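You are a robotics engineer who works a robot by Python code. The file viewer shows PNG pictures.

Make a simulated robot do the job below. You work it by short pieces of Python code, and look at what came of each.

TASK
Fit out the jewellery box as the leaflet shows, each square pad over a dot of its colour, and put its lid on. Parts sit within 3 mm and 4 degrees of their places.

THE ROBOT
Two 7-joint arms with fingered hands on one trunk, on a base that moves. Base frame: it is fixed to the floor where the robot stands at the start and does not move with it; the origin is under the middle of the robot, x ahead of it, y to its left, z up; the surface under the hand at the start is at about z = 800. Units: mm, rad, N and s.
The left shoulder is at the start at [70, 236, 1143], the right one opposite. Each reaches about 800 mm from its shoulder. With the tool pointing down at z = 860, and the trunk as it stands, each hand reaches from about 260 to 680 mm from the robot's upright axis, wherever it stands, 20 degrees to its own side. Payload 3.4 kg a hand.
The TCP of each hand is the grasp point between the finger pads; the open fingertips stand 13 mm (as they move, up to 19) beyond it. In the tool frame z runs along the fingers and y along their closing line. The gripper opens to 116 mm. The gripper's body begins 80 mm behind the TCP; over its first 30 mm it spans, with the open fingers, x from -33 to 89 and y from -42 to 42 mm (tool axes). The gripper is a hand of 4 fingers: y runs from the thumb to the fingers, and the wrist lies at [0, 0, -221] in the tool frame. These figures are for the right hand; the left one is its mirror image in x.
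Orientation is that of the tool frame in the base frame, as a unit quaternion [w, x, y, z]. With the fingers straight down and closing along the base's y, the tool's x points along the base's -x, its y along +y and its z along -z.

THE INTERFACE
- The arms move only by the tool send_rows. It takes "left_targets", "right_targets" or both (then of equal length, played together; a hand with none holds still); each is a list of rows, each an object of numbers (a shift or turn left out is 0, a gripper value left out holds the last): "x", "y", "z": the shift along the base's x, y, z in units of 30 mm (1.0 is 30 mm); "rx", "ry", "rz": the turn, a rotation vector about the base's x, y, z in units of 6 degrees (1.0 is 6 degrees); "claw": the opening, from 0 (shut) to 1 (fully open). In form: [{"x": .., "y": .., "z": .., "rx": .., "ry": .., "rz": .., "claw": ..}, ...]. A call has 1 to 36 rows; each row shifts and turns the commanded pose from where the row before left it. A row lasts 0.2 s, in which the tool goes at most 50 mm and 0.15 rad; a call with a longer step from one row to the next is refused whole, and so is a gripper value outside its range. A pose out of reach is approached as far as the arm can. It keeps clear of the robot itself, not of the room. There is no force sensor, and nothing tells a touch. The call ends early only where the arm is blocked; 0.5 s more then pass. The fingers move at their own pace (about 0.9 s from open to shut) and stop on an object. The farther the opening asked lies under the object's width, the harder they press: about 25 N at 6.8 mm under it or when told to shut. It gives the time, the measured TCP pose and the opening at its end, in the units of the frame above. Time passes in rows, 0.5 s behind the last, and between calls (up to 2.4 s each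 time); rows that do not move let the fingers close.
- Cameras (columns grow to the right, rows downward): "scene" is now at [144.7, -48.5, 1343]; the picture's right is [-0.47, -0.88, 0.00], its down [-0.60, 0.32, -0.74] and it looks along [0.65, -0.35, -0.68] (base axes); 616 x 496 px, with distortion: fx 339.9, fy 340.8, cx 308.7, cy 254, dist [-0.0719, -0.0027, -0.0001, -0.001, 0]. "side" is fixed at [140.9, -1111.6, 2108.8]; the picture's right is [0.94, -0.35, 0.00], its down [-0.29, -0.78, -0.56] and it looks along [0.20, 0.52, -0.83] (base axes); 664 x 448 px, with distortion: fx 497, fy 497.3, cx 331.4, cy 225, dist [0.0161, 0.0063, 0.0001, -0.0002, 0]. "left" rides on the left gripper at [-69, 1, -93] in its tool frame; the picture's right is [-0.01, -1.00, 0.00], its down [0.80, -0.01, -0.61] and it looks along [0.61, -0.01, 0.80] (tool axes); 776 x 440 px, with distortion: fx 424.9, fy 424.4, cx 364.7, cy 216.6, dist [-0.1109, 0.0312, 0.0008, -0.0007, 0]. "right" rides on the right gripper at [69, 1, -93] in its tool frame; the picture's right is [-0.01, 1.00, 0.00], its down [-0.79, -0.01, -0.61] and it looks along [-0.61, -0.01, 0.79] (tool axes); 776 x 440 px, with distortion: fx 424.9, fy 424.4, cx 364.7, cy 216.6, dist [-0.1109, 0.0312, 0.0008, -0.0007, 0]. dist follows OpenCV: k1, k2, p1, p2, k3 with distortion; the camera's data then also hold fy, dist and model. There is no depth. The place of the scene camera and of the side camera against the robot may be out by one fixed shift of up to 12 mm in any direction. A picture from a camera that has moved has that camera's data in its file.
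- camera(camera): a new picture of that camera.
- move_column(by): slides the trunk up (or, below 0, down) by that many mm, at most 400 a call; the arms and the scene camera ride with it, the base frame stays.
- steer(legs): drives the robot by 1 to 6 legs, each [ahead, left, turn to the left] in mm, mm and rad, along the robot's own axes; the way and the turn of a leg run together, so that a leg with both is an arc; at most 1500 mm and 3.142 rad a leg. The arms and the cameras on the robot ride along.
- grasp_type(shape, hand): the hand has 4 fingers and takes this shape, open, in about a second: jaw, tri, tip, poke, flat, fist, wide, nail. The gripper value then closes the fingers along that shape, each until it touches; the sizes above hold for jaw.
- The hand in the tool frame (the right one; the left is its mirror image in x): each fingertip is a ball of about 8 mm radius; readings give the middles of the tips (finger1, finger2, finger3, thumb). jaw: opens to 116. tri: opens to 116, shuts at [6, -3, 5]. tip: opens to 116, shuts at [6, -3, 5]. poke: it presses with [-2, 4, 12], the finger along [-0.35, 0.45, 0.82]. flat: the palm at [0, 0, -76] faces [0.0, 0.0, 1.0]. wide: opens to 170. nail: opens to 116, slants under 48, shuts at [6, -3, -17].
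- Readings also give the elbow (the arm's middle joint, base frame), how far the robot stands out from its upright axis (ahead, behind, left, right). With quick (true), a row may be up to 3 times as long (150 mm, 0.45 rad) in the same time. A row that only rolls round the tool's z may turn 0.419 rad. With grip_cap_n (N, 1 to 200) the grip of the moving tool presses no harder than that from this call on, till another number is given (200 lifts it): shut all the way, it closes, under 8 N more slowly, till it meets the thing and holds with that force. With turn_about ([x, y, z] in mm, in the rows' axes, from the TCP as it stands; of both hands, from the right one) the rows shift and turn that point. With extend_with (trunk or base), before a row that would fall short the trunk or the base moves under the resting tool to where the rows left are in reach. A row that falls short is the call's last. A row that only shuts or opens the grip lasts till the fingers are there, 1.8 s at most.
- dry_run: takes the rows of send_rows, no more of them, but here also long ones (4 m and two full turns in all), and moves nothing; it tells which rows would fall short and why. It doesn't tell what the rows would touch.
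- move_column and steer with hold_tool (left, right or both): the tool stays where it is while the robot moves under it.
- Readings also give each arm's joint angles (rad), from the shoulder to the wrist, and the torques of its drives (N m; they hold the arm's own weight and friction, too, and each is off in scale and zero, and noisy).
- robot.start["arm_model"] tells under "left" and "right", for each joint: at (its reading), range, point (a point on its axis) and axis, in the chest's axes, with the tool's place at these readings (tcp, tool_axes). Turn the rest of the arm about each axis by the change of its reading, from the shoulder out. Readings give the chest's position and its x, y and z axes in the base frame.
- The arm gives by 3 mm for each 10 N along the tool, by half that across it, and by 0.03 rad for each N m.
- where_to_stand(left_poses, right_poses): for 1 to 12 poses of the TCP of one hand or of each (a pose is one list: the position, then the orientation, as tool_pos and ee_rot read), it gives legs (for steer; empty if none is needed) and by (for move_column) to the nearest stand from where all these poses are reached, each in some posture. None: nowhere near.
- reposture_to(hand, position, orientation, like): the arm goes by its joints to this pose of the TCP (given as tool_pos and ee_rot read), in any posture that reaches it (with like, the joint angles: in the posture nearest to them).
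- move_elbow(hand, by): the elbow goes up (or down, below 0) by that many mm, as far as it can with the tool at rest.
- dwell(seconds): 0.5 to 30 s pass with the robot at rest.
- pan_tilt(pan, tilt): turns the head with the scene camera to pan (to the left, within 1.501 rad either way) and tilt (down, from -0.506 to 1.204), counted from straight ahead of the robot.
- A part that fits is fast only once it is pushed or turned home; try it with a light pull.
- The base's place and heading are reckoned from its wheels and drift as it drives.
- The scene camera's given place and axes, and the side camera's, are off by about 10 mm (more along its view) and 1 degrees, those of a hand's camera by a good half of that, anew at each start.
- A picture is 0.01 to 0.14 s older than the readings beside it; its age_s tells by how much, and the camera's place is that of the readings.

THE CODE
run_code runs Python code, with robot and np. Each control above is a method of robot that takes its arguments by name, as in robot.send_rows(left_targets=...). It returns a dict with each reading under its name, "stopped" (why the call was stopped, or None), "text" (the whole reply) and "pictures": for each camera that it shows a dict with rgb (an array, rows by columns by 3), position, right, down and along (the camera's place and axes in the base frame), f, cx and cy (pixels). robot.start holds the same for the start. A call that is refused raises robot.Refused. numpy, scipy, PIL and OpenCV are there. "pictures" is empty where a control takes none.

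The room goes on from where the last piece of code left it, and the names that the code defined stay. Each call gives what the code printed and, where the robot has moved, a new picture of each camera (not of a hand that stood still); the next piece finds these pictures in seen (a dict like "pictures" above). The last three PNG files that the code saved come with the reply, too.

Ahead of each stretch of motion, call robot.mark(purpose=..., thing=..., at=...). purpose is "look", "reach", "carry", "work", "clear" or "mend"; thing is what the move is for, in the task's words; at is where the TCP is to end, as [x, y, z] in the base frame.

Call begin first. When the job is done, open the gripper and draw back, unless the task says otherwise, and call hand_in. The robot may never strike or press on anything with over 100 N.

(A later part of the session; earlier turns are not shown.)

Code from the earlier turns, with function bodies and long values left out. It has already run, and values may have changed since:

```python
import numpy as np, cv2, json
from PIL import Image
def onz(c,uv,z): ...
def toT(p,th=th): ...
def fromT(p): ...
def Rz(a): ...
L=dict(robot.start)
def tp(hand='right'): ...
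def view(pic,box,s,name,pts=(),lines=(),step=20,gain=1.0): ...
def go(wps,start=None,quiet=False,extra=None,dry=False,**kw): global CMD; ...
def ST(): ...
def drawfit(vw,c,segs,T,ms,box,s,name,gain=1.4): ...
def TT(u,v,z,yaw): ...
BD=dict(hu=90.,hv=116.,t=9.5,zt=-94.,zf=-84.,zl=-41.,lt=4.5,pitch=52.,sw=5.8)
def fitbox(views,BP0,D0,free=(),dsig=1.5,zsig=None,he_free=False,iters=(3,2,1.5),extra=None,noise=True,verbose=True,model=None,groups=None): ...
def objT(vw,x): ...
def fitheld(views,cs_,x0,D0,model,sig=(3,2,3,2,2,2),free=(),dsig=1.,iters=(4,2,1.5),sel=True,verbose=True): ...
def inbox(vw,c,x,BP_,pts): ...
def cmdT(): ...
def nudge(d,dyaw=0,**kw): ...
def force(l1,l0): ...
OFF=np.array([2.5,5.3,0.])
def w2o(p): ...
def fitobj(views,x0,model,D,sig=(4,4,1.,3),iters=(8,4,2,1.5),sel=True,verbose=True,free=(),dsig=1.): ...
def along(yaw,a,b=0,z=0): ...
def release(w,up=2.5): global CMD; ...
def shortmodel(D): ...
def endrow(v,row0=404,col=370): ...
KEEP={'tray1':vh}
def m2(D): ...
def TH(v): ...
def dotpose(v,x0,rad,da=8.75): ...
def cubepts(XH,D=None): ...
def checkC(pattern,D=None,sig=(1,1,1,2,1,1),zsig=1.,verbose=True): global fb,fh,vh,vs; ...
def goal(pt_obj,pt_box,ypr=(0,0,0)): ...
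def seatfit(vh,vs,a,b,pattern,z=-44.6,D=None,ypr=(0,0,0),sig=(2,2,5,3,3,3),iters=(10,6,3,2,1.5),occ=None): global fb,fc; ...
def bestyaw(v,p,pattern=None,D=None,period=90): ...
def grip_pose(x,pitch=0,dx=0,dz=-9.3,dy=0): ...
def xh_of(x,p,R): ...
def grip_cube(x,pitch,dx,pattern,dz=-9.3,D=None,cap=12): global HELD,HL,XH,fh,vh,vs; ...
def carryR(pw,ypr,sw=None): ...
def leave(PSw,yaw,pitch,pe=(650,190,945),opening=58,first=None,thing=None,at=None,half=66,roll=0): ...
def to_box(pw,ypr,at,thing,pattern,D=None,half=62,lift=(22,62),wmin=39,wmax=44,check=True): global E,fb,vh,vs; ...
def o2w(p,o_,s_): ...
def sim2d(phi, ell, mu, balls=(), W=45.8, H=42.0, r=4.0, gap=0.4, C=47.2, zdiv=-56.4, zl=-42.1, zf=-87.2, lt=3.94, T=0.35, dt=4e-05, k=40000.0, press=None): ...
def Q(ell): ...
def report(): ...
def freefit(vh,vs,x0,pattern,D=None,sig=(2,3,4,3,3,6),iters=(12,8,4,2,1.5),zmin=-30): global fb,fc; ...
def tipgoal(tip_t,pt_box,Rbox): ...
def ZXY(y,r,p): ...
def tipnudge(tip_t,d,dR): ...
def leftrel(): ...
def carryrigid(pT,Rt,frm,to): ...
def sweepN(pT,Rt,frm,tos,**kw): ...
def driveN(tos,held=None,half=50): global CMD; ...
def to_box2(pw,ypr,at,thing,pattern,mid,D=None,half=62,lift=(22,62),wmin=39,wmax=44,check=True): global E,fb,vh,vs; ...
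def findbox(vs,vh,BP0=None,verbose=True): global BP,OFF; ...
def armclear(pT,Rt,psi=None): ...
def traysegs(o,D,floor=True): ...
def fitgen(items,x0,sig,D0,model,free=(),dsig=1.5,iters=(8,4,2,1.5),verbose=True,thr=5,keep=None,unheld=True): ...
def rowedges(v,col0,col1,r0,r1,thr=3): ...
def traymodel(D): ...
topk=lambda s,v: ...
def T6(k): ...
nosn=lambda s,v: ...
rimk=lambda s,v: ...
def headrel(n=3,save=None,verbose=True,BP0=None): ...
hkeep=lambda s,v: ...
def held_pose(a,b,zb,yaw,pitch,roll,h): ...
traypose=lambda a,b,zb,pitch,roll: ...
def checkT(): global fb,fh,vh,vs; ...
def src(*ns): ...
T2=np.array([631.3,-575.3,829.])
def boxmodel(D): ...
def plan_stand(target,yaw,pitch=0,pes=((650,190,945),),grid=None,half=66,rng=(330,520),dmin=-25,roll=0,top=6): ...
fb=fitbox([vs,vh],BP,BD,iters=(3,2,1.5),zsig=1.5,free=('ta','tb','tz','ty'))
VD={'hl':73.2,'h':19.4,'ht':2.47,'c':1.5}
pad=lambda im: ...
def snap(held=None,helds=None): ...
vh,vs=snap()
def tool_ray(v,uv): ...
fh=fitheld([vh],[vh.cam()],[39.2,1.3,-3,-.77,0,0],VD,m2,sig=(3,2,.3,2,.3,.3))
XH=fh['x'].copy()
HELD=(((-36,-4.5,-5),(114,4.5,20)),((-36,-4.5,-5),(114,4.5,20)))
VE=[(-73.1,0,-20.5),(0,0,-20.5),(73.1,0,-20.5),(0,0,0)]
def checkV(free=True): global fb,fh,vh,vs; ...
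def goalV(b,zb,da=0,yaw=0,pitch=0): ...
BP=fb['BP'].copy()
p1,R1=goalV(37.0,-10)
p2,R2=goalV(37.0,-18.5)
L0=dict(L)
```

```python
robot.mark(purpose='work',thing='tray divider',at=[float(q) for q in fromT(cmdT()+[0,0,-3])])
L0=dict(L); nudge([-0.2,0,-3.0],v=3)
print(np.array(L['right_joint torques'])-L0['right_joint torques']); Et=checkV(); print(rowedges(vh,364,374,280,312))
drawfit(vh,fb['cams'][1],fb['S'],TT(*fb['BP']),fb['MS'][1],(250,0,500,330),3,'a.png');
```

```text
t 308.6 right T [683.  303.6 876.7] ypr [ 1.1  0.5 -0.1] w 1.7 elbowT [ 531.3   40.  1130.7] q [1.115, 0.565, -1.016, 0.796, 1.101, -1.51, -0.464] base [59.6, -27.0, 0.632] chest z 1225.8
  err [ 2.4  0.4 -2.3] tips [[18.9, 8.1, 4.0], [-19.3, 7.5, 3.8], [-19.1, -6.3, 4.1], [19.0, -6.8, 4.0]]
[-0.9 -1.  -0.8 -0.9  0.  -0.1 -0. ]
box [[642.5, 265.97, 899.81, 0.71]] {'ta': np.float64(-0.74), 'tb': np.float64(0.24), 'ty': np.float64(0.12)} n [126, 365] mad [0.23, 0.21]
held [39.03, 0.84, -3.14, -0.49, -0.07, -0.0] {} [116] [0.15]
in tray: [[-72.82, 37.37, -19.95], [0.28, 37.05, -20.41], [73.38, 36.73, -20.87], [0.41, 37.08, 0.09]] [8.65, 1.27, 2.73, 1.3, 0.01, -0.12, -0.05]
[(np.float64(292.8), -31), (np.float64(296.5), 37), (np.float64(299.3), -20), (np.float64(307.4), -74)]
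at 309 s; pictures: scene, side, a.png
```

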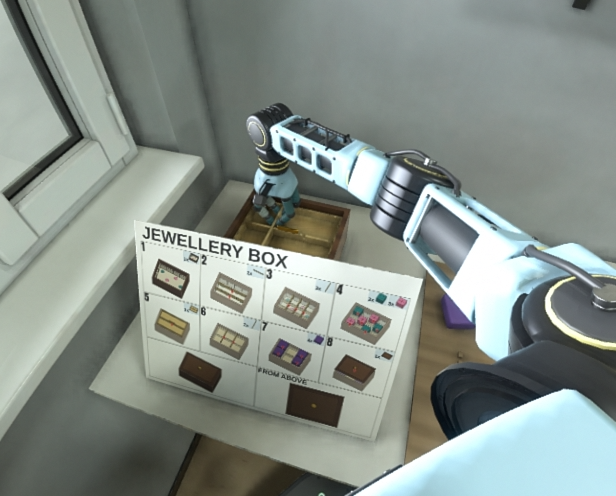

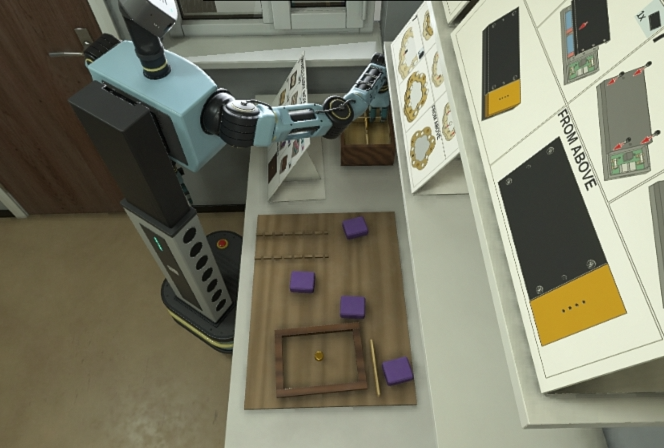

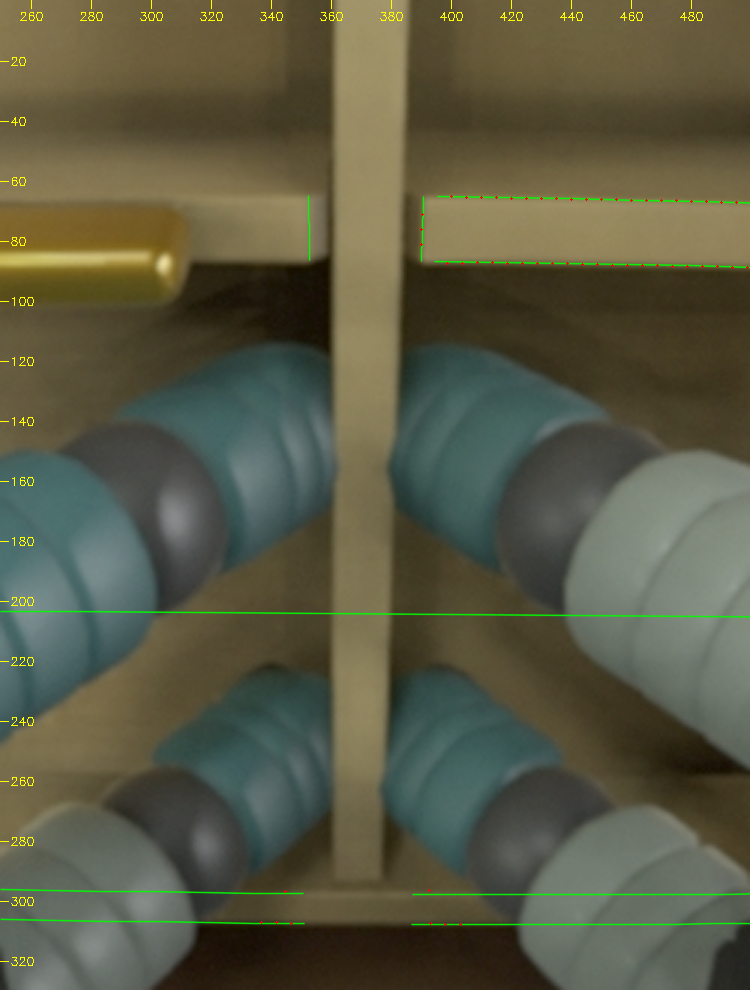

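```python
T2g=T2+along(-86.3,-40)
G=[(u,v,p) for u in(0,20,40,55) for v in(-230,-200,-170,-140,-110) for p in(-10,-5,0,5,10)]
o=plan_stand(T2g,-85,pes=((660,205,945),(680,240,945),(665,240,945)),grid=G,half=50,rng=(330,530),top=10)
for k in('far_s','lid3_s','lid2_s'):
    print(k,KEEP[k[:-2]+'_off'])
v=KEEP['T1a_s']; Image.fromarray(np.hstack([view(v.pic,(330,150,420,230),8,None,gain=1.2),view(KEEP['far_s'].pic,(240,190,330,270),8,None,gain=1.2)])).save('a.png')
```

```text
(441, [55, -140, 5], (680, 240, 945), {'leaf': 86, 'wall': 54, 'shelf': 66, 'box': 32, 'lowshelf': 24, 'sill': 96}, [631.0, -445.0, 945.0], (514, -24))
(447, [40, -140, 5], (680, 240, 945), {'leaf': 86, 'wall': 60, 'shelf': 66, 'box': 32, 'lowshelf': 29, 'sill': 97}, [616.0, -445.0, 945.0], (528, -23))
(448, [40, -170, 5], (680, 240, 945), {'leaf': 86, 'wall': 56, 'shelf': 66, 'box': 32, 'lowshelf': 26, 'sill': 107}, [616.0, -475.0, 945.0], (520, -20))
(449, [55, -140, 5], (660, 205, 945), {'leaf': 98, 'wall': 85, 'shelf': 66, 'box': 32, 'lowshelf': 24, 'sill': 96}, [591.0, -452.0, 945.0], (514, -24))
(454, [55, -140, 5], (665, 240, 945), {'leaf': 87, 'wall': 68, 'shelf': 66, 'box': 32, 'lowshelf': 24, 'sill': 96}, [621.0, -433.0, 945.0], (514, -24))
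(457, [40, -200, 5], (680, 240, 945), {'leaf': 86, 'wall': 53, 'shelf': 66, 'box': 32, 'lowshelf': 23, 'sill': 114}, [616.0, -505.0, 945.0], (513, -17))
(461, [40, -140, 5], (665, 240, 945), {'leaf': 87, 'wall': 74, 'shelf': 66, 'box': 32, 'lowshelf': 29, 'sill': 97}, [606.0, -433.0, 945.0], (528, -23))
(462, [40, -140, 5], (660, 205, 945), {'leaf': 98, 'wall': 90, 'shelf': 66, 'box': 32, 'lowshelf': 29, 'sill': 97}, [576.0, -452.0, 945.0], (528, -23))
(463, [40, -170, 5], (665, 240, 945), {'leaf': 87, 'wall': 70, 'shelf': 66, 'box': 32, 'lowshelf': 26, 'sill': 107}, [606.0, -463.0, 945.0], (520, -20))
(470, [40, -230, 10], (680, 240, 945), {'leaf': 86, 'wall': 53, 'shelf': 66, 'box': 32, 'lowshelf': 23, 'sill': 118}, [641.0, -483.0, 945.0], (489, -20))
far_s (array([-0.4,  2.6,  1.2]), array([  50.9, -185.8,   12. ]))
lid3_s (array([-3.3, -0.7,  1. ]), array([-125.1, -149.6,    1.5]))
lid2_s (array([-3.7,  0.5,  0.8]), array([-116. ,  -92. ,    9.5]))
at 309 s; pictures: a.png
```

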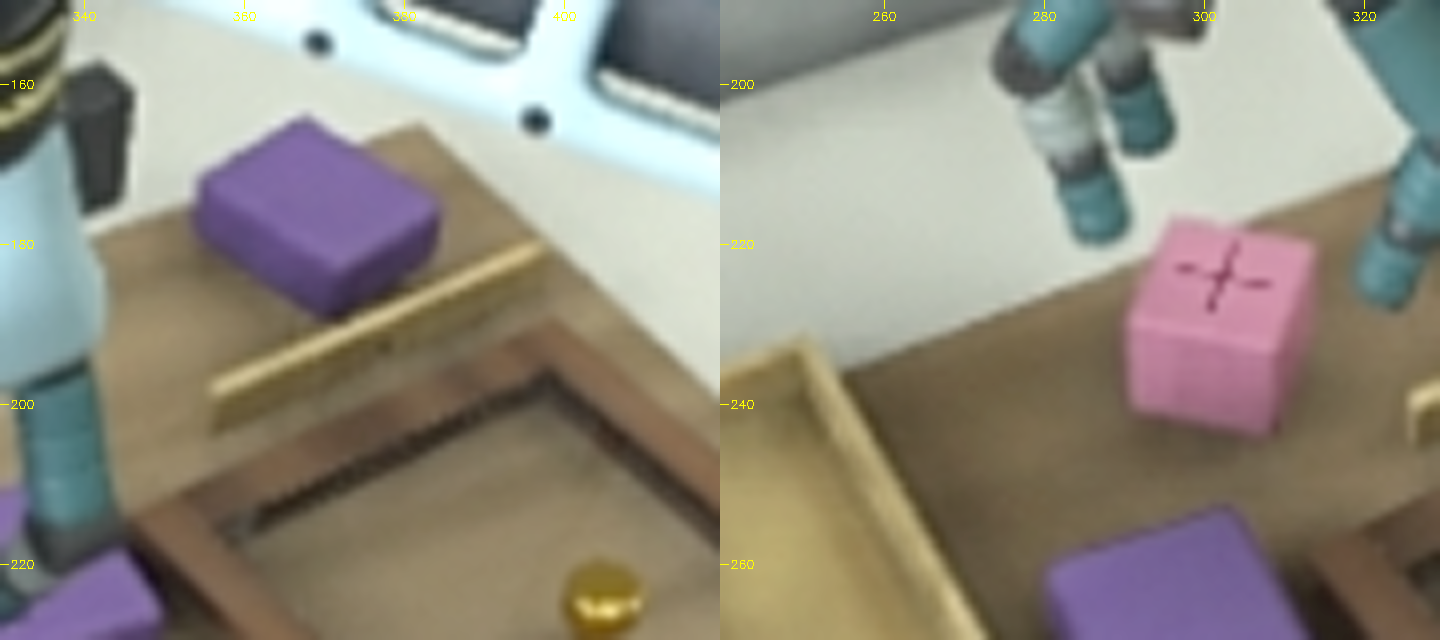

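```python
BD.update({k:float(fb['D'][k]) for k in('ta','tb','ty')}); TDIV=[1]
pe=(680,243,945); PSw=[40,-170,5]
robot.mark(purpose='clear',thing='tray divider',at=[float(q) for q in fromT(np.array(pe,float))])
release(12,1.5); HELD=(None,None); HL=None
vh,vs=snap(); KEEP['V1rel']=vh; print(rowedges(vh,364,374,280,312))
vs=leave(PSw,-85.0,0,pe=pe,opening=16,thing='tray divider',at=T2g,half=50)
vh,vs=snap(); KEEP['T2a']=vh; KEEP['T2a_s']=vs; KEEP['T2a_off']=(OFF.copy(),ST()); print(cmdT())
x0=np.r_[w2o(T2)+[0,0,3],-86.3+OFF[2]]
f=fitobj([vh],x0,shortmodel,VD,sig=(6,6,.3,3),iters=(20,10,4,2,1.5),free=('hl',))
drawfit(vh,f['cam'],f['S'],TT(*f['x']),f['MS'][0],(250,40,550,340),3,'a.png');
view(KEEP['V1rel'].pic,(0,0,776,440),1,'b.png',step=0);
```

```text
width 11.9
[(np.float64(285.1), -5), (np.float64(292.5), -33), (np.float64(296.3), 44), (np.float64(299.2), -30), (np.float64(307.1), -81)]
plan {'leaf': 85, 'wall': 55, 'shelf': 66, 'box': 32, 'lowshelf': 26, 'sill': 107} [ 618.2 -473.   945. ] (520, -20)
t 312.1 right T [682.1 243.4 941.5] ypr [-34.6   0.4  -0.5] w 17.6 elbowT [ 558.1  -33.3 1141.7] q [1.03, 0.853, -0.894, 1.246, 1.169, -1.689, 0.271] base [59.6, -27.0, 0.632] chest z 1224.5
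  err [ 2.1  0.4 -3.5] tips [[19.6, 16.1, 3.8], [-19.4, 15.7, 4.4], [-19.3, -16.1, 3.5], [18.6, -16.4, 4.2]]
sweep {'leaf': 54, 'wall': 55, 'shelf': 66, 'box': 32, 'lowshelf': 26, 'sill': 107}
t 314.9 right T [ 628.7 -470.   941.4] ypr [-84.1   0.5  -0.5] w 17.6 elbowT [ 338.3 -558.2 1140.7] q [1.03, 0.853, -0.892, 1.244, 1.171, -1.688, 0.271] base [-18.6, -166.9, -0.234] chest z 1226.0
stand [  40.7 -162.9    7. ]
  err [ 1.1  0.8 -3.6]
OFF [0.09, 2.43, 1.41, 2.11] 320 mad 0.22
[ 628.7 -470.   945. ]
obj [640.02, -557.2, 832.04, -84.82, 73.44] [97] [0.22]
at 315 s; pictures: scene, right, left, side, a.png, b.png
```

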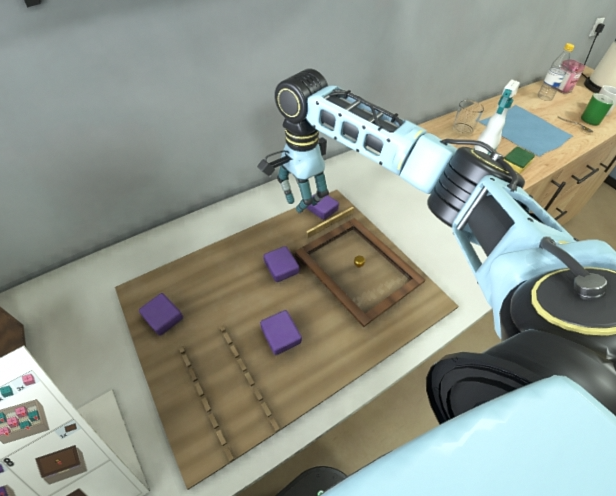

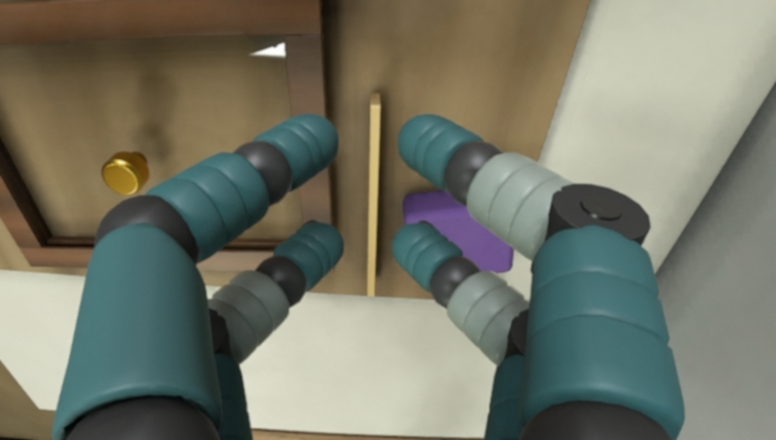

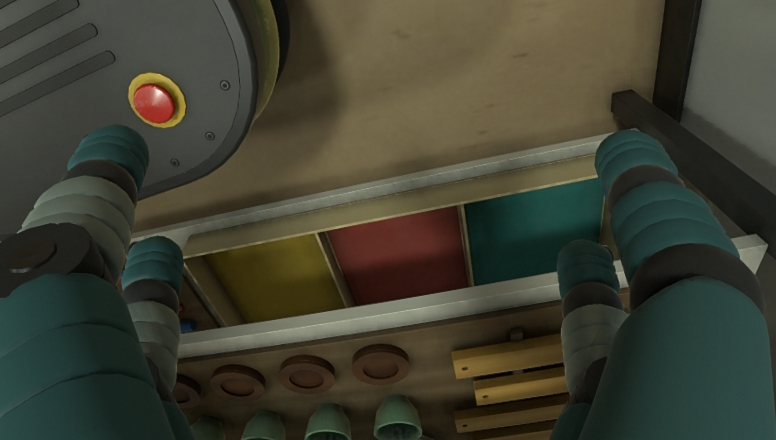

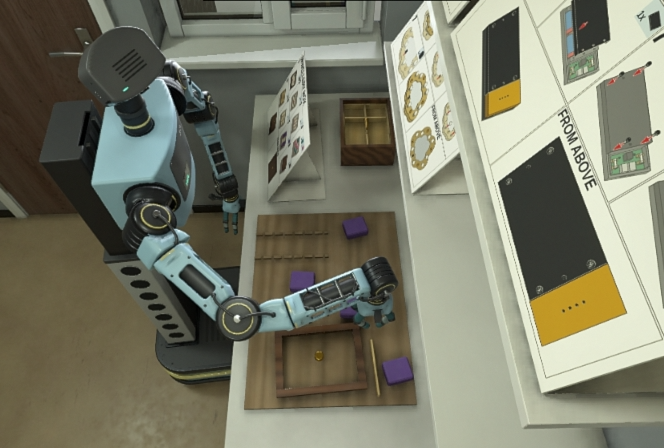

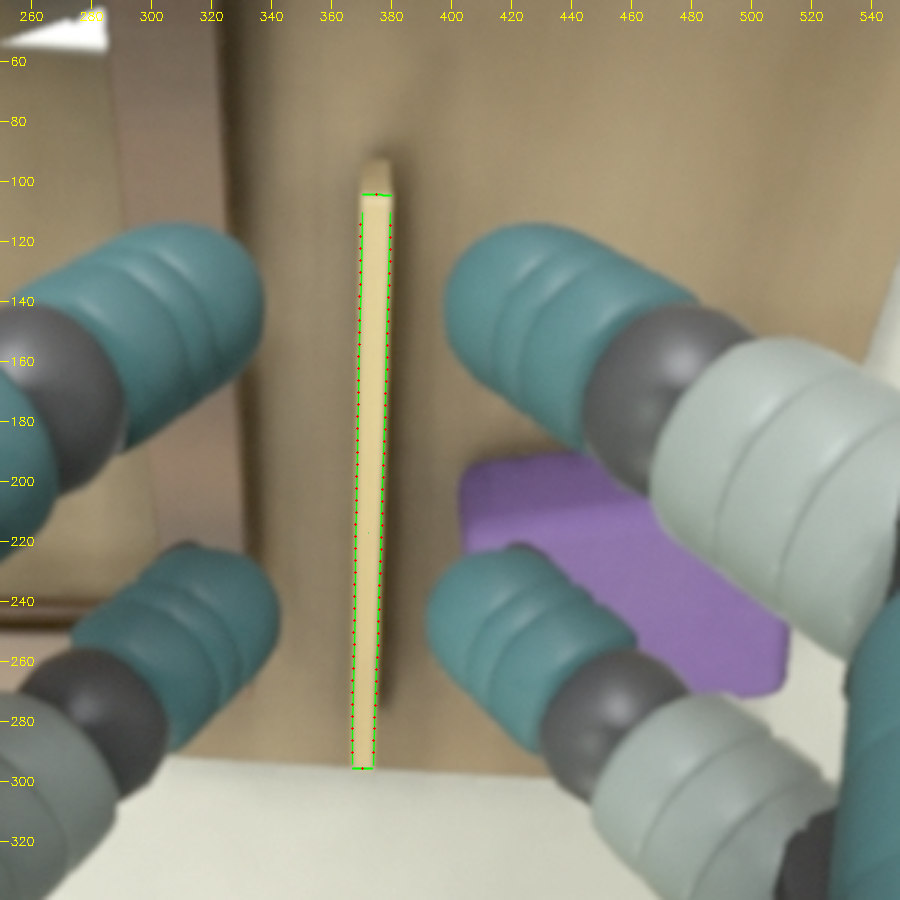

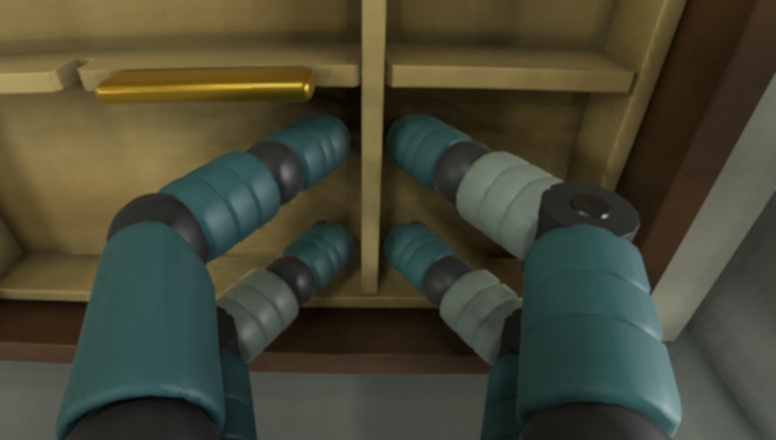

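```python
xp=f['x'].copy(); c=vh.cam()
inpl=lambda uv,z:((toT(np.ravel(onz(c,uv,z)))-xp[:3])@Rz(np.radians(xp[3]))).round(1)
print('pad',inpl([403.5,212],831),inpl([407,195],813),inpl([430,192],813))
print('lid',inpl([322.5,60],826),inpl([331.5,220],826),inpl([322.5,60],812))
pg,Rg=grip_pose(xp,0,-40,-6.8); print(pg)
go([(pg+[0,0,23],Rg)],v=36,claw=13/116)
vh,vs=snap(); KEEP['T2b']=vh
f=fitobj([vh],xp,shortmodel,dict(VD,hl=73.3),sig=(4,4,2,3),iters=(8,4,2,1.5))
drawfit(vh,f['cam'],f['S'],TT(*f['x']),f['MS'][0],(200,20,560,400),2.5,'a.png');
```

```text
pad [-3.4 19.3 -1. ] [ -4.1  22.6 -19. ] [ -6.8  37.5 -19. ]
lid [-95.1 -27.3  -6. ] [  7.5 -26.3  -6. ] [-91.  -28.8 -20. ]
[ 636.4 -517.4  830. ]
t 316.2 right T [ 638.2 -519.5  849.4] ypr [-84.8   0.5  -0.3] w 12.9 elbowT [ 336.7 -546.  1117. ] q [0.935, 0.792, -0.906, 0.955, 1.127, -1.47, 0.072] base [-18.5, -166.9, -0.232] chest z 1226.7
  err [ 1.8 -2.1 -3.6] tips [[18.3, 14.4, 4.0], [-19.0, 14.1, 4.1], [-18.8, -14.7, 4.9], [19.3, -15.1, 4.6]]
obj [640.87, -554.83, 832.59, -84.76] [157] [0.07]
at 316 s; pictures: scene, right, side, a.png
```

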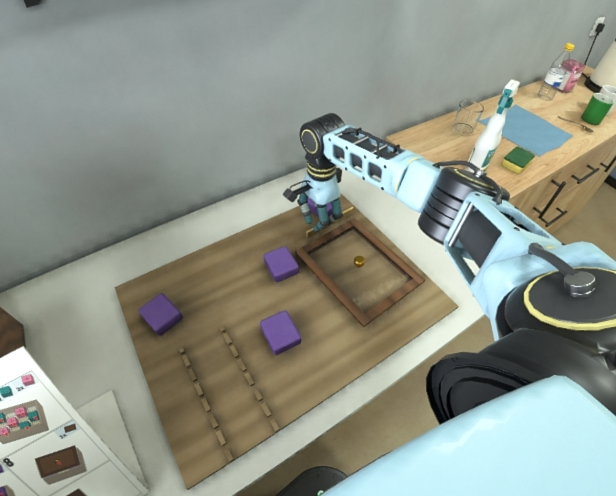

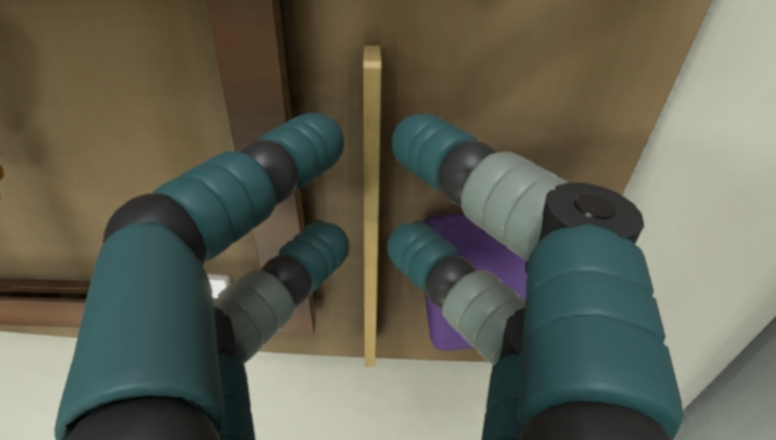

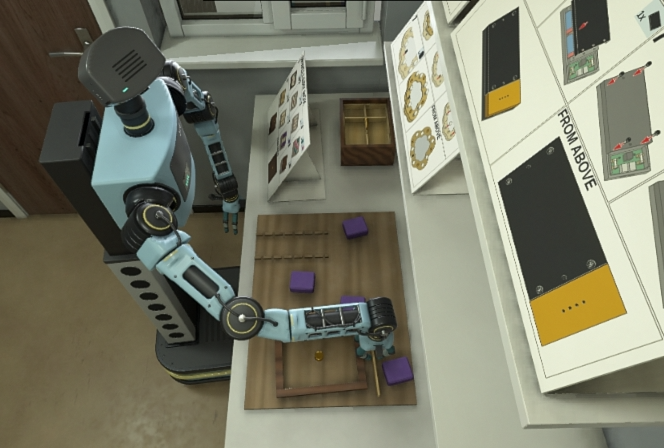

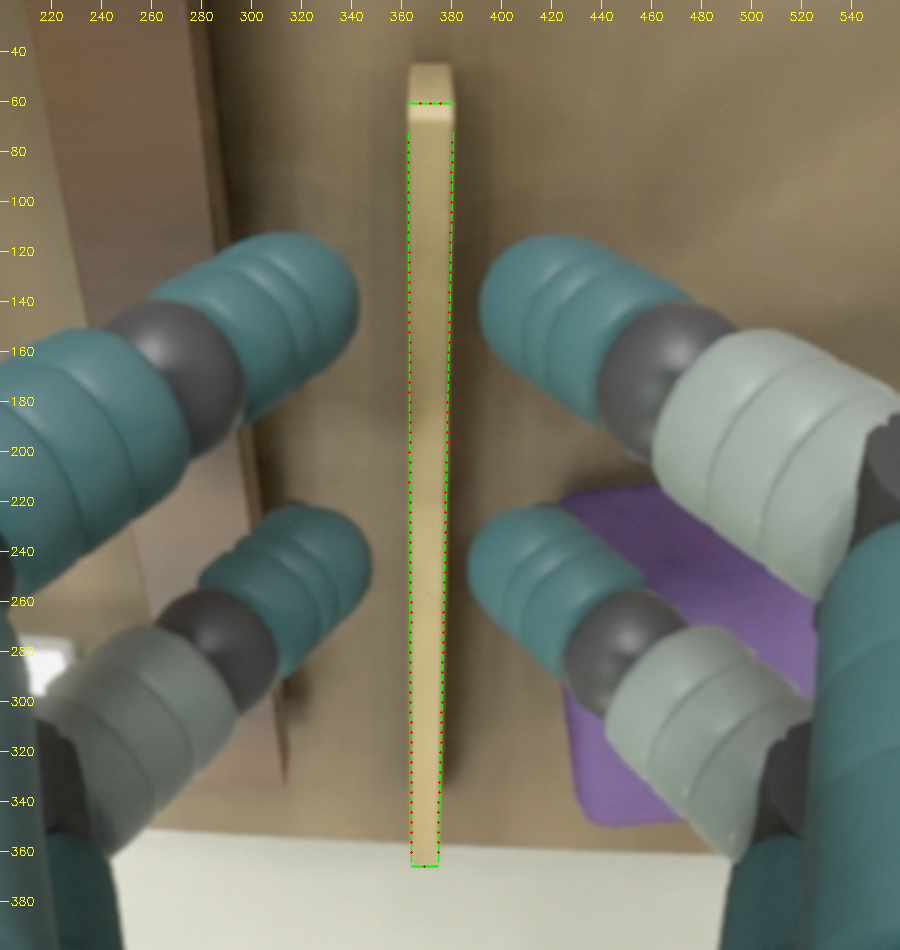

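```python
xp=f['x'].copy(); xp[2]=832.5
pg,Rg=grip_pose(xp,0,-40.5,-7.3); print(pg)
go([(pg,Rg)],v=16,extra=[{'claw':0.},{'claw':0.},{'x':0.}])
vh,vs=snap(); KEEP['T2c']=vh
XH0=xh_of(xp,pg,Rg); print(XH0); VD['hl']=73.2
fh=fitheld([vh],[vh.cam()],XH0,VD,shortmodel,sig=(3,2,2,2,.3,.3),iters=(8,4,2,1.5))
drawfit(vh,vh.cam(),fh['S'][0],objT(vh,fh['x']),fh['MS'][0],(250,30,490,440),2.5,'a.png');
```

```text
[ 637.2 -514.5  830. ]
t 318.5 right T [ 638.2 -516.1  825.9] ypr [-84.7   0.5  -0.2] w 2.8 elbowT [ 339.2 -535.8 1107.9] q [0.918, 0.747, -0.913, 0.888, 1.112, -1.417, 0.052] base [-18.5, -166.9, -0.232] chest z 1226.7
  err [ 1.1 -1.6 -4.1] tips [[19.4, 8.3, 4.1], [-19.7, 8.0, 4.0], [-19.5, -5.3, 4.9], [19.2, -7.1, 2.6]]
[-40.5   0.   -2.5  -0.    0.    0. ]
held [-40.35, 0.98, -4.38, 0.21, -0.02, -0.0] {} [133] [0.1]
at 319 s; pictures: scene, right, side, a.png
```

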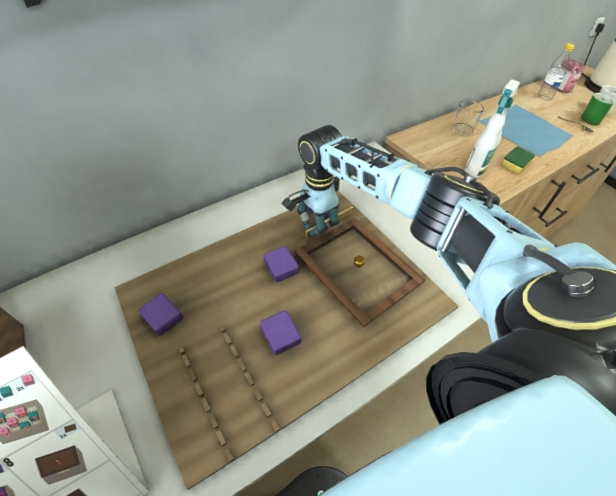

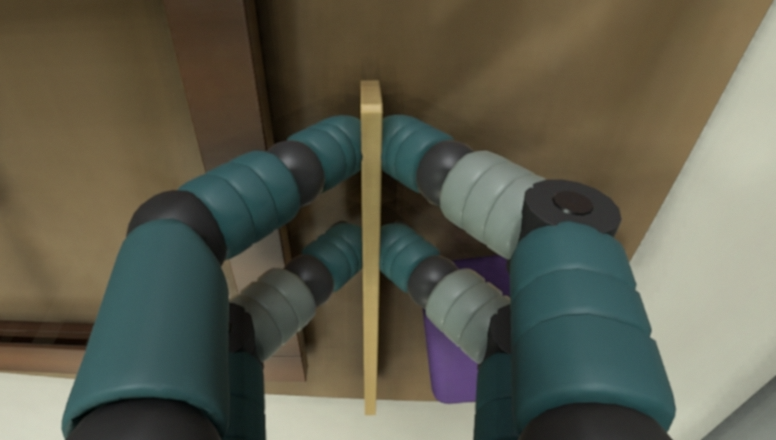

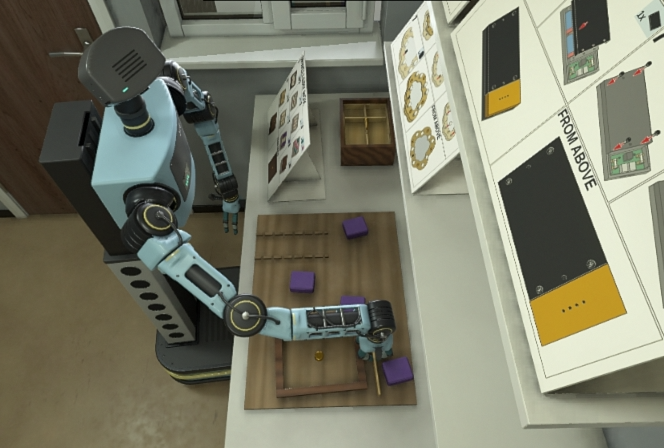

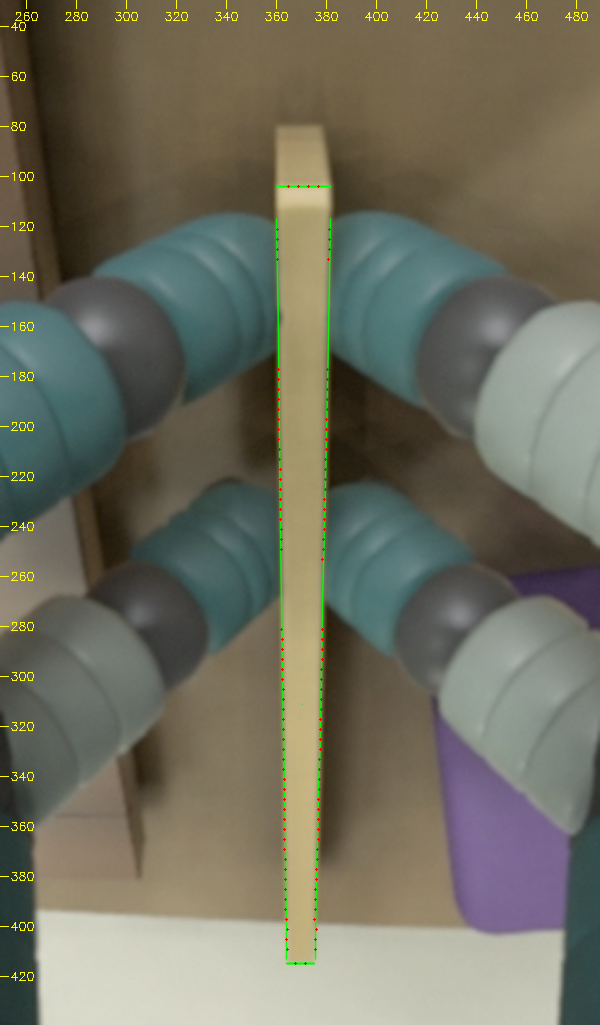

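```python
XH=fh['x'].copy(); XH[5]=0
o,d=tool_ray(vh,[369,80]); print('bottom of near face',(o+d*(XH[0]+73.2-o[0])/d[0]).round(2))
HELD=(((-115,-4.5,-6),(35,4.5,19)),((-115,-4.5,-6),(35,4.5,19))); HL=[(x,0,z) for x in(-114,-80,-40,0,33) for z in(-4,17)]
pw=np.array([614,200,948.])
to_box(pw,(0,0,0),[612.2,205.6,879],'tray divider',None,half=48,lift=(22,58),wmin=0.5,wmax=4,check=False)
drawfit(vh,fb['cams'][1],fb['S'],TT(*fb['BP']),fb['MS'][1],(0,0,776,440),2,'a.png');
```

```text
bottom of near face [32.9  0.3 13.1]
[ 562.3 -422.2  948. ] {'leaf': 46, 'wall': 81, 'shelf': 63, 'box': 29, 'lowshelf': 25, 'sill': 103} (427, -12)
t 320.8 right T [ 562.5 -423.9  944.3] ypr [-47.8   0.5  -0.2] w 2.8 elbowT [ 308.5 -585.6 1138.8] q [0.93, 0.997, -0.913, 1.662, 1.257, -1.7, -0.077] base [-18.5, -166.9, -0.232] chest z 1225.0
  err [ 0.3 -1.7 -3.7] tips [[19.4, 8.3, 4.1], [-19.7, 8.0, 4.0], [-19.5, -5.3, 4.9], [19.2, -7.1, 2.6]]
sweep {'leaf': 46, 'wall': 81, 'shelf': 63, 'box': 29, 'lowshelf': 25, 'sill': 103}
t 323.6 right T [607.9 225.2 944.8] ypr [ 2.1  0.7 -0.2] w 3.5 elbowT [ 570.3  -73.  1139.9] q [0.93, 0.997, -0.911, 1.663, 1.258, -1.7, -0.075] base [65.8, -31.2, 0.636] chest z 1225.3
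stand [72.5 -6.3 56.8]
  err [ 0.5  1.2 -3.2]
[646.4, 255.7, 897.9, 0.8] [114, 237]; [635.3, 255.6, 897.9, 0.7] [113, 112]; [657.0, 255.9, 897.9, 0.7] [114, 178]; [646.2, 251.6, 896.3, 0.8] [113, 163]; [646.3, 266.4, 897.9, 0.8] [117, 390]; [636.2, 251.9, 895.9, 1.1] [103, 79]; [635.2, 266.2, 897.9, 0.7] [116, 247]; [656.8, 266.5, 897.9, 0.7] [120, 306]; [657.0, 251.6, 896.2, 0.7] [113, 137]; 
box [646.3 266.4 897.9   0.8] [0.6 9.5 1.5]
at 324 s; pictures: scene, right, left, side, a.png
```

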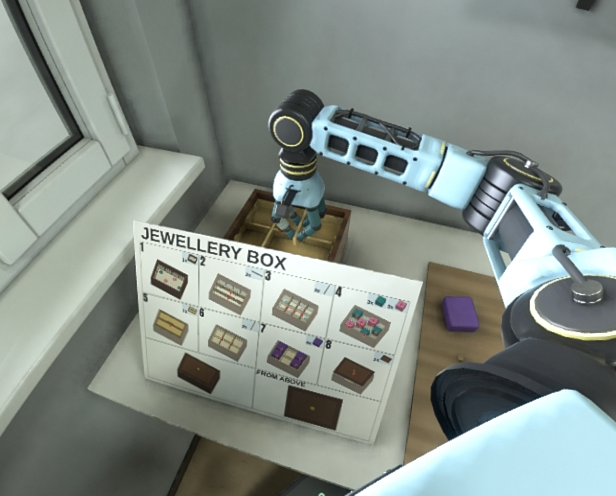

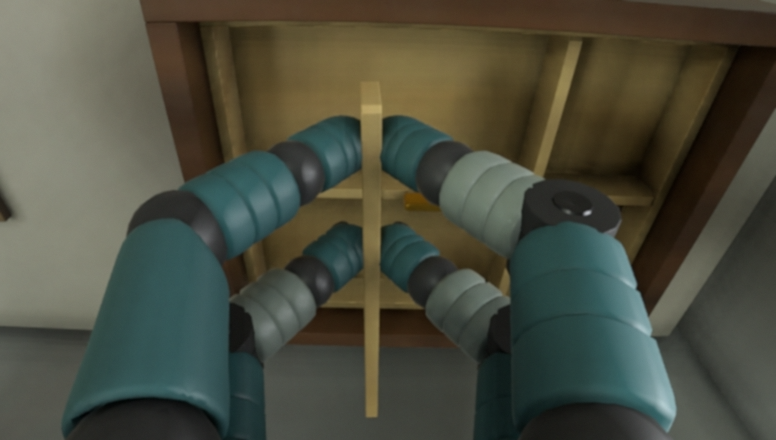

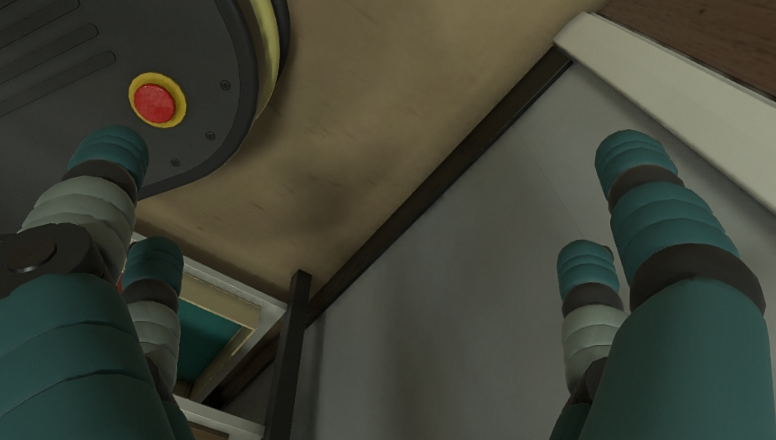

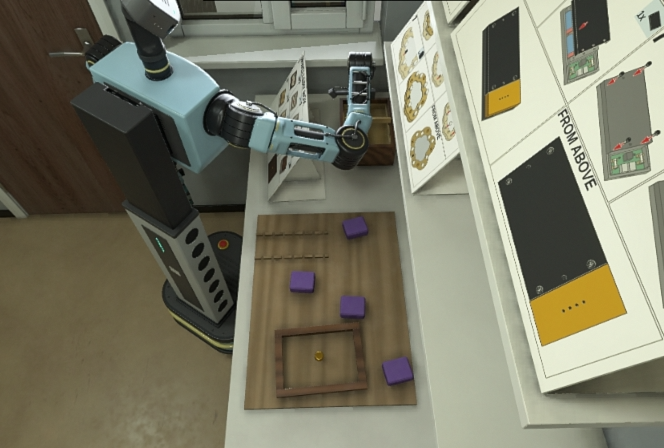

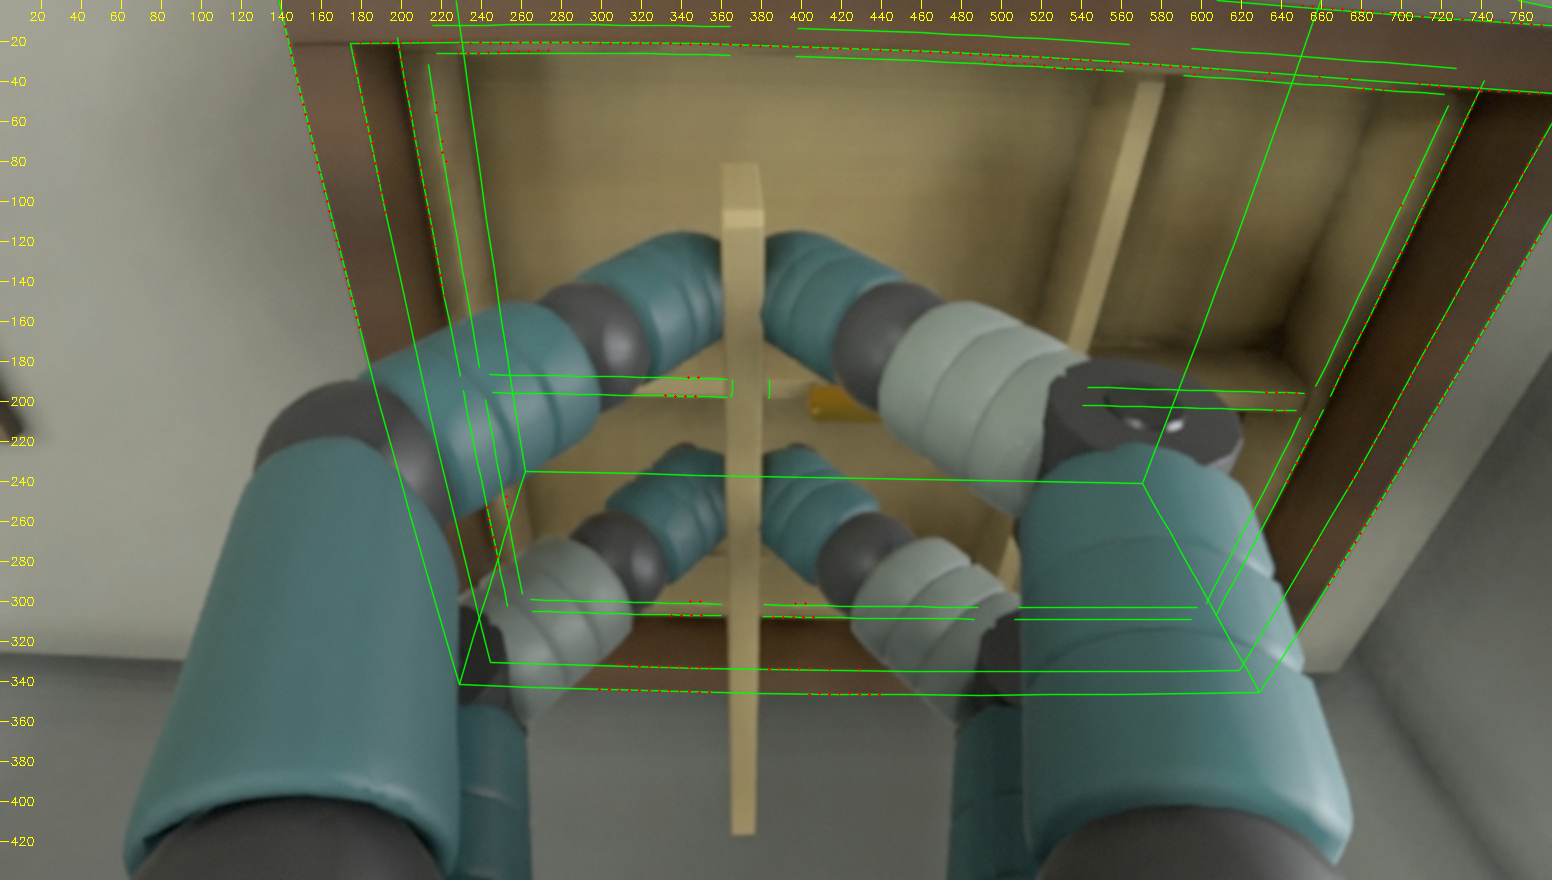

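```python
VD['h']=19.4; VE=[(-73.2,0,-19.4),(0,0,-19.4),(73.2,0,-19.4),(0,0,0)]
def checkV(free=True,sig=(1,2,.5,2,.2,.2)):
    global fb,fh,vh,vs
    vh,vs=snap(*HELD); fb=fitbox([vs,vh],BP,BD,iters=(4,2,1.5),zsig=2.,free=('ta','tb','ty') if free else (),dsig=.5)
    fh=fitheld([vh],fb['cams'][1:],XH,VD,shortmodel,sig=sig)
    E_=inbox(vh,fb['cams'][1],fh['x'],fb['BP'],VE); D=fb['D']
    Et=(E_-[D['ta'],D['tb'],D['tz']])@Rz(np.radians(D['ty'])); print('in tray:',Et.round(2).tolist(),L['right_joint torques']); return Et
def goalV(b,zb,da=0,yaw=0,pitch=0):
    D=fb['D']; pt=Rz(np.radians(D['ty']))@[da,b,zb]+[D['ta'],D['tb'],D['tz']]
    return goal((0,0,-19.4),pt,(D['ty']+yaw,pitch,0))
BP[2]=900.; Et=checkV()
BP=fb['BP'].copy(); BD.update({k:float(fb['D'][k]) for k in('ta','tb','ty')})
p1,R1=goalV(-36.92,6); print(p1,armclear(p1,R1))
go([(p1+[0,0,25],R1,30),(p1,R1,20)],blend=20)
Et=checkV()
drawfit(vh,fb['cams'][1],fb['S'],TT(*fb['BP']),fb['MS'][1],(0,0,776,440),2,'a.png');
```

```text
box [[646.24, 266.38, 901.05, 0.78]] {'ta': np.float64(-1.0), 'tb': np.float64(0.27), 'ty': np.float64(0.1)} n [129, 463] mad [0.18, 0.24]
held [-40.44, 1.29, -5.03, 0.45, -0.27, -0.0] {} [132] [0.13]
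in tray: [[-70.8, -40.83, 50.11], [2.37, -38.77, 49.62], [75.54, -36.71, 49.13], [2.5, -38.69, 69.02]] [7.68, 2.98, 5.13, 1.23, -0.05, 0.01, -0.04]
[605.4 228.1 904.1] (array([ 562.,  -75., 1123.]), {'leaf': 62, 'wall': 176, 'shelf': 121})
t 324.8 right T [604.6 229.  899.5] ypr [ 0.4  0.3 -0.2] w 3.5 elbowT [ 561.9  -71.4 1122.8] q [0.86, 0.969, -0.944, 1.628, 1.197, -1.604, -0.052] base [65.8, -31.2, 0.636] chest z 1225.3
  err [-0.8  0.9 -4.6] tips [[19.4, 8.3, 4.1], [-19.7, 8.0, 4.0], [-19.5, -5.3, 4.9], [19.2, -7.1, 2.6]]
box [[646.46, 265.76, 902.06, 0.71]] {'ta': np.float64(-0.55), 'tb': np.float64(0.1), 'ty': np.float64(0.1)} n [120, 622] mad [0.19, 0.43]
held [-40.41, 1.3, -5.19, 0.52, -0.31, -0.0] {} [125] [0.18]
in tray: [[-73.84, -36.33, 5.14], [-0.64, -36.2, 5.1], [72.56, -36.07, 5.07], [-0.63, -36.14, 24.5]] [6.96, 3.94, 5.27, 1.9, -0.01, 0.04, 0.03]
at 325 s; pictures: scene, right, side, a.png
```

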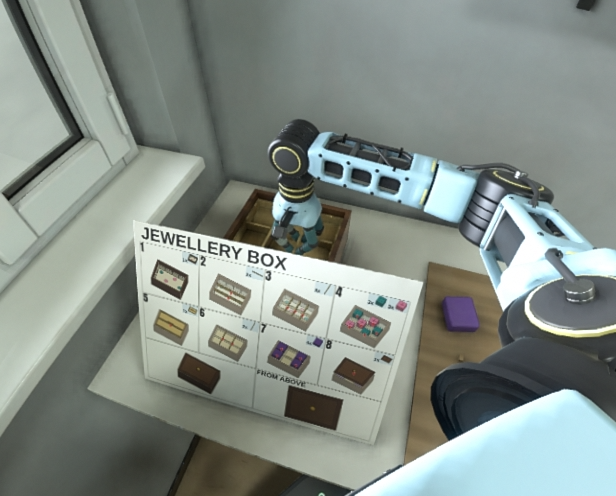

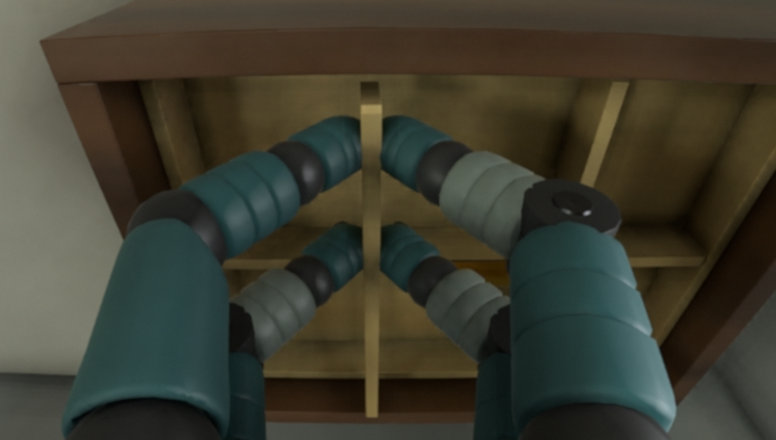

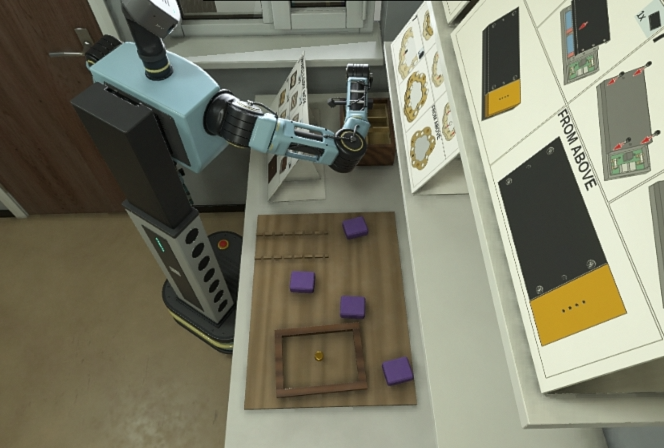

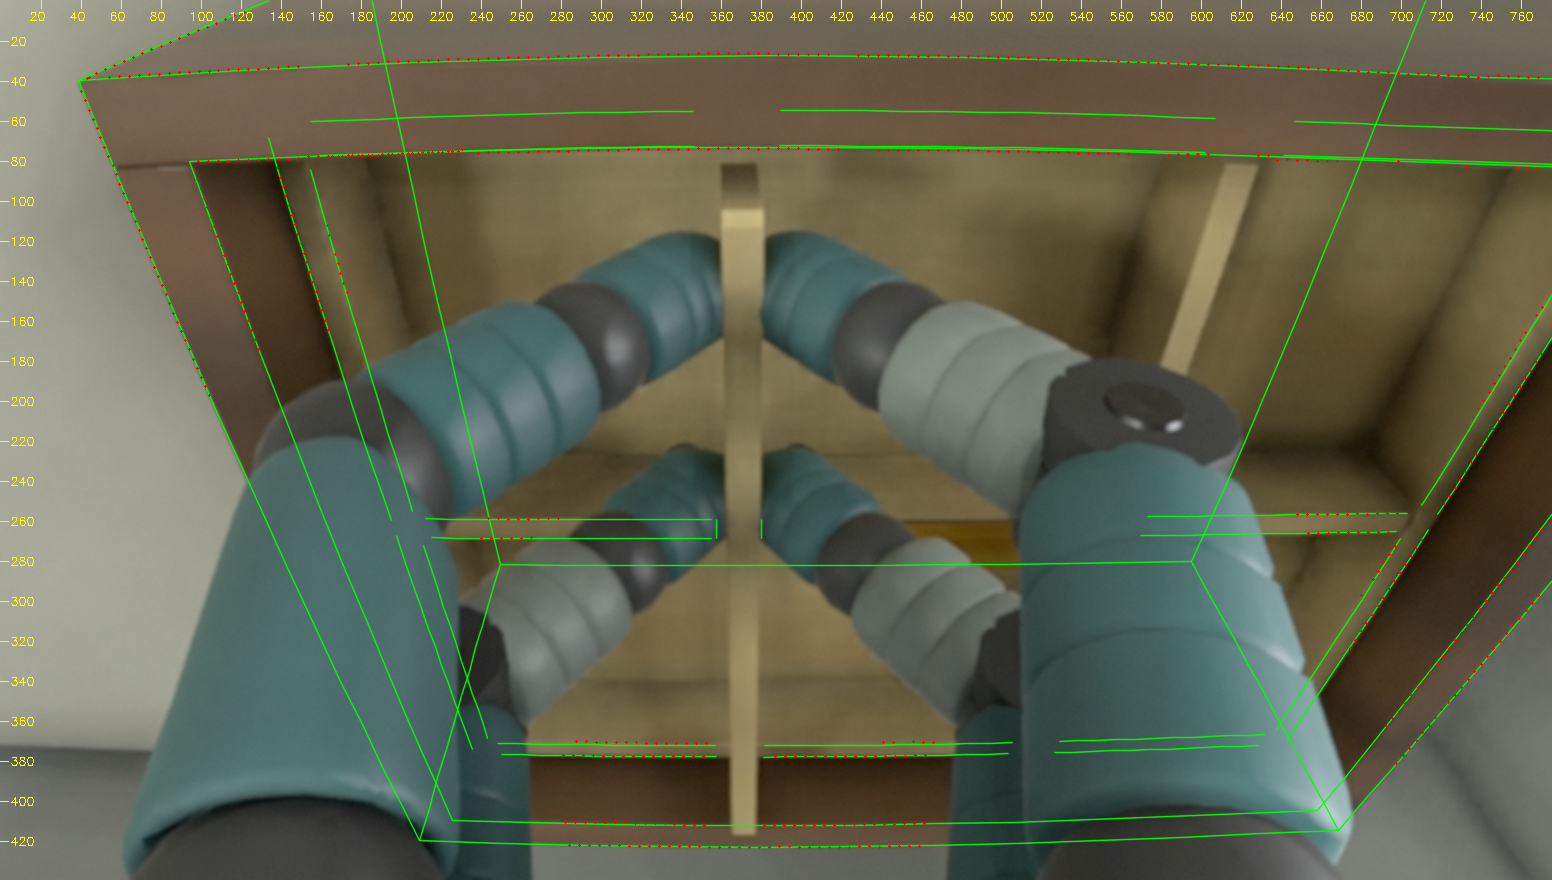

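```python
_bm2=boxmodel
def boxmodel(D):
    S,occ=_bm2(D)
    return [s for s in S if not(s[0][0]<-70 and s[1][0]<-70 and -25<s[0][2]<-10 and abs(s[0][1]-s[1][1])>20)],occ
for uv,x in[([369.3,81.5],32.8),([371,104],32.8)]:
    o,d=tool_ray(vh,uv); print((o+d*(x-o[0])/d[0]).round(2))
XH=fh['x'].copy(); Et=checkV()
BP=fb['BP'].copy(); BD.update({k:float(fb['D'][k]) for k in('ta','tb','ty')})
p1,R1=goalV(-36.75,2.5); p2,R2=goalV(-36.75,-6)
L0=dict(L)
go([(p1,R1,5),(p2,R2,4)],blend=2)
print(np.array(L['right_joint torques'])-L0['right_joint torques']); Et=checkV(); print(rowedges(vh,367,375,405,425),rowedges(vh,365,377,95,120))
drawfit(vh,fb['cams'][1],fb['S'],TT(*fb['BP']),fb['MS'][1],(220,40,520,440),2.5,'a.png');
```

```text
[32.8  0.4 12.1]
[32.8  0.8 -3.5]
box [[646.45, 265.83, 902.11, 0.7]] {'ta': np.float64(-0.7), 'tb': np.float64(0.04), 'ty': np.float64(0.03)} n [117, 603] mad [0.16, 0.43]
held [-40.41, 1.33, -5.24, 0.52, -0.36, -0.0] {} [124] [0.15]
in tray: [[-73.61, -36.42, 5.07], [-0.41, -36.18, 5.11], [72.79, -35.93, 5.15], [-0.42, -36.11, 24.51]] [6.96, 3.94, 5.27, 1.9, -0.01, 0.04, 0.03]
t 326.3 right T [604.3 227.9 890.2] ypr [0.4 0.4 0.2] w 3.5 elbowT [ 561.4  -75.9 1121.7] q [0.841, 0.967, -0.946, 1.616, 1.189, -1.574, -0.061] base [65.8, -31.2, 0.636] chest z 1225.3
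  err [-1.5  0.3 -2.8] tips [[19.1, 7.0, 4.1], [-19.7, 8.0, 4.0], [-19.5, -5.3, 4.9], [19.2, -7.1, 2.6]]
[-0.  -0.   0.2 -0.1  0.   0.  -0. ]
box [[646.1, 265.98, 901.66, 0.71]] {'ta': np.float64(-0.5), 'tb': np.float64(-0.0), 'ty': np.float64(0.01)} n [109, 561] mad [0.16, 0.42]
held [-40.25, 1.31, -5.64, 0.56, -0.5, -0.0] {} [131] [0.13]
in tray: [[-73.15, -37.0, -5.33], [0.05, -36.73, -5.17], [73.24, -36.46, -5.02], [0.0, -36.79, 14.23]] [6.95, 3.93, 5.46, 1.77, 0.03, 0.05, 0.02]
[(np.float64(418.2), -144)] [(np.float64(104.0), 91), (np.float64(112.1), 56), (np.float64(115.9), -7)]
at 326 s; pictures: scene, right, side, a.png
```

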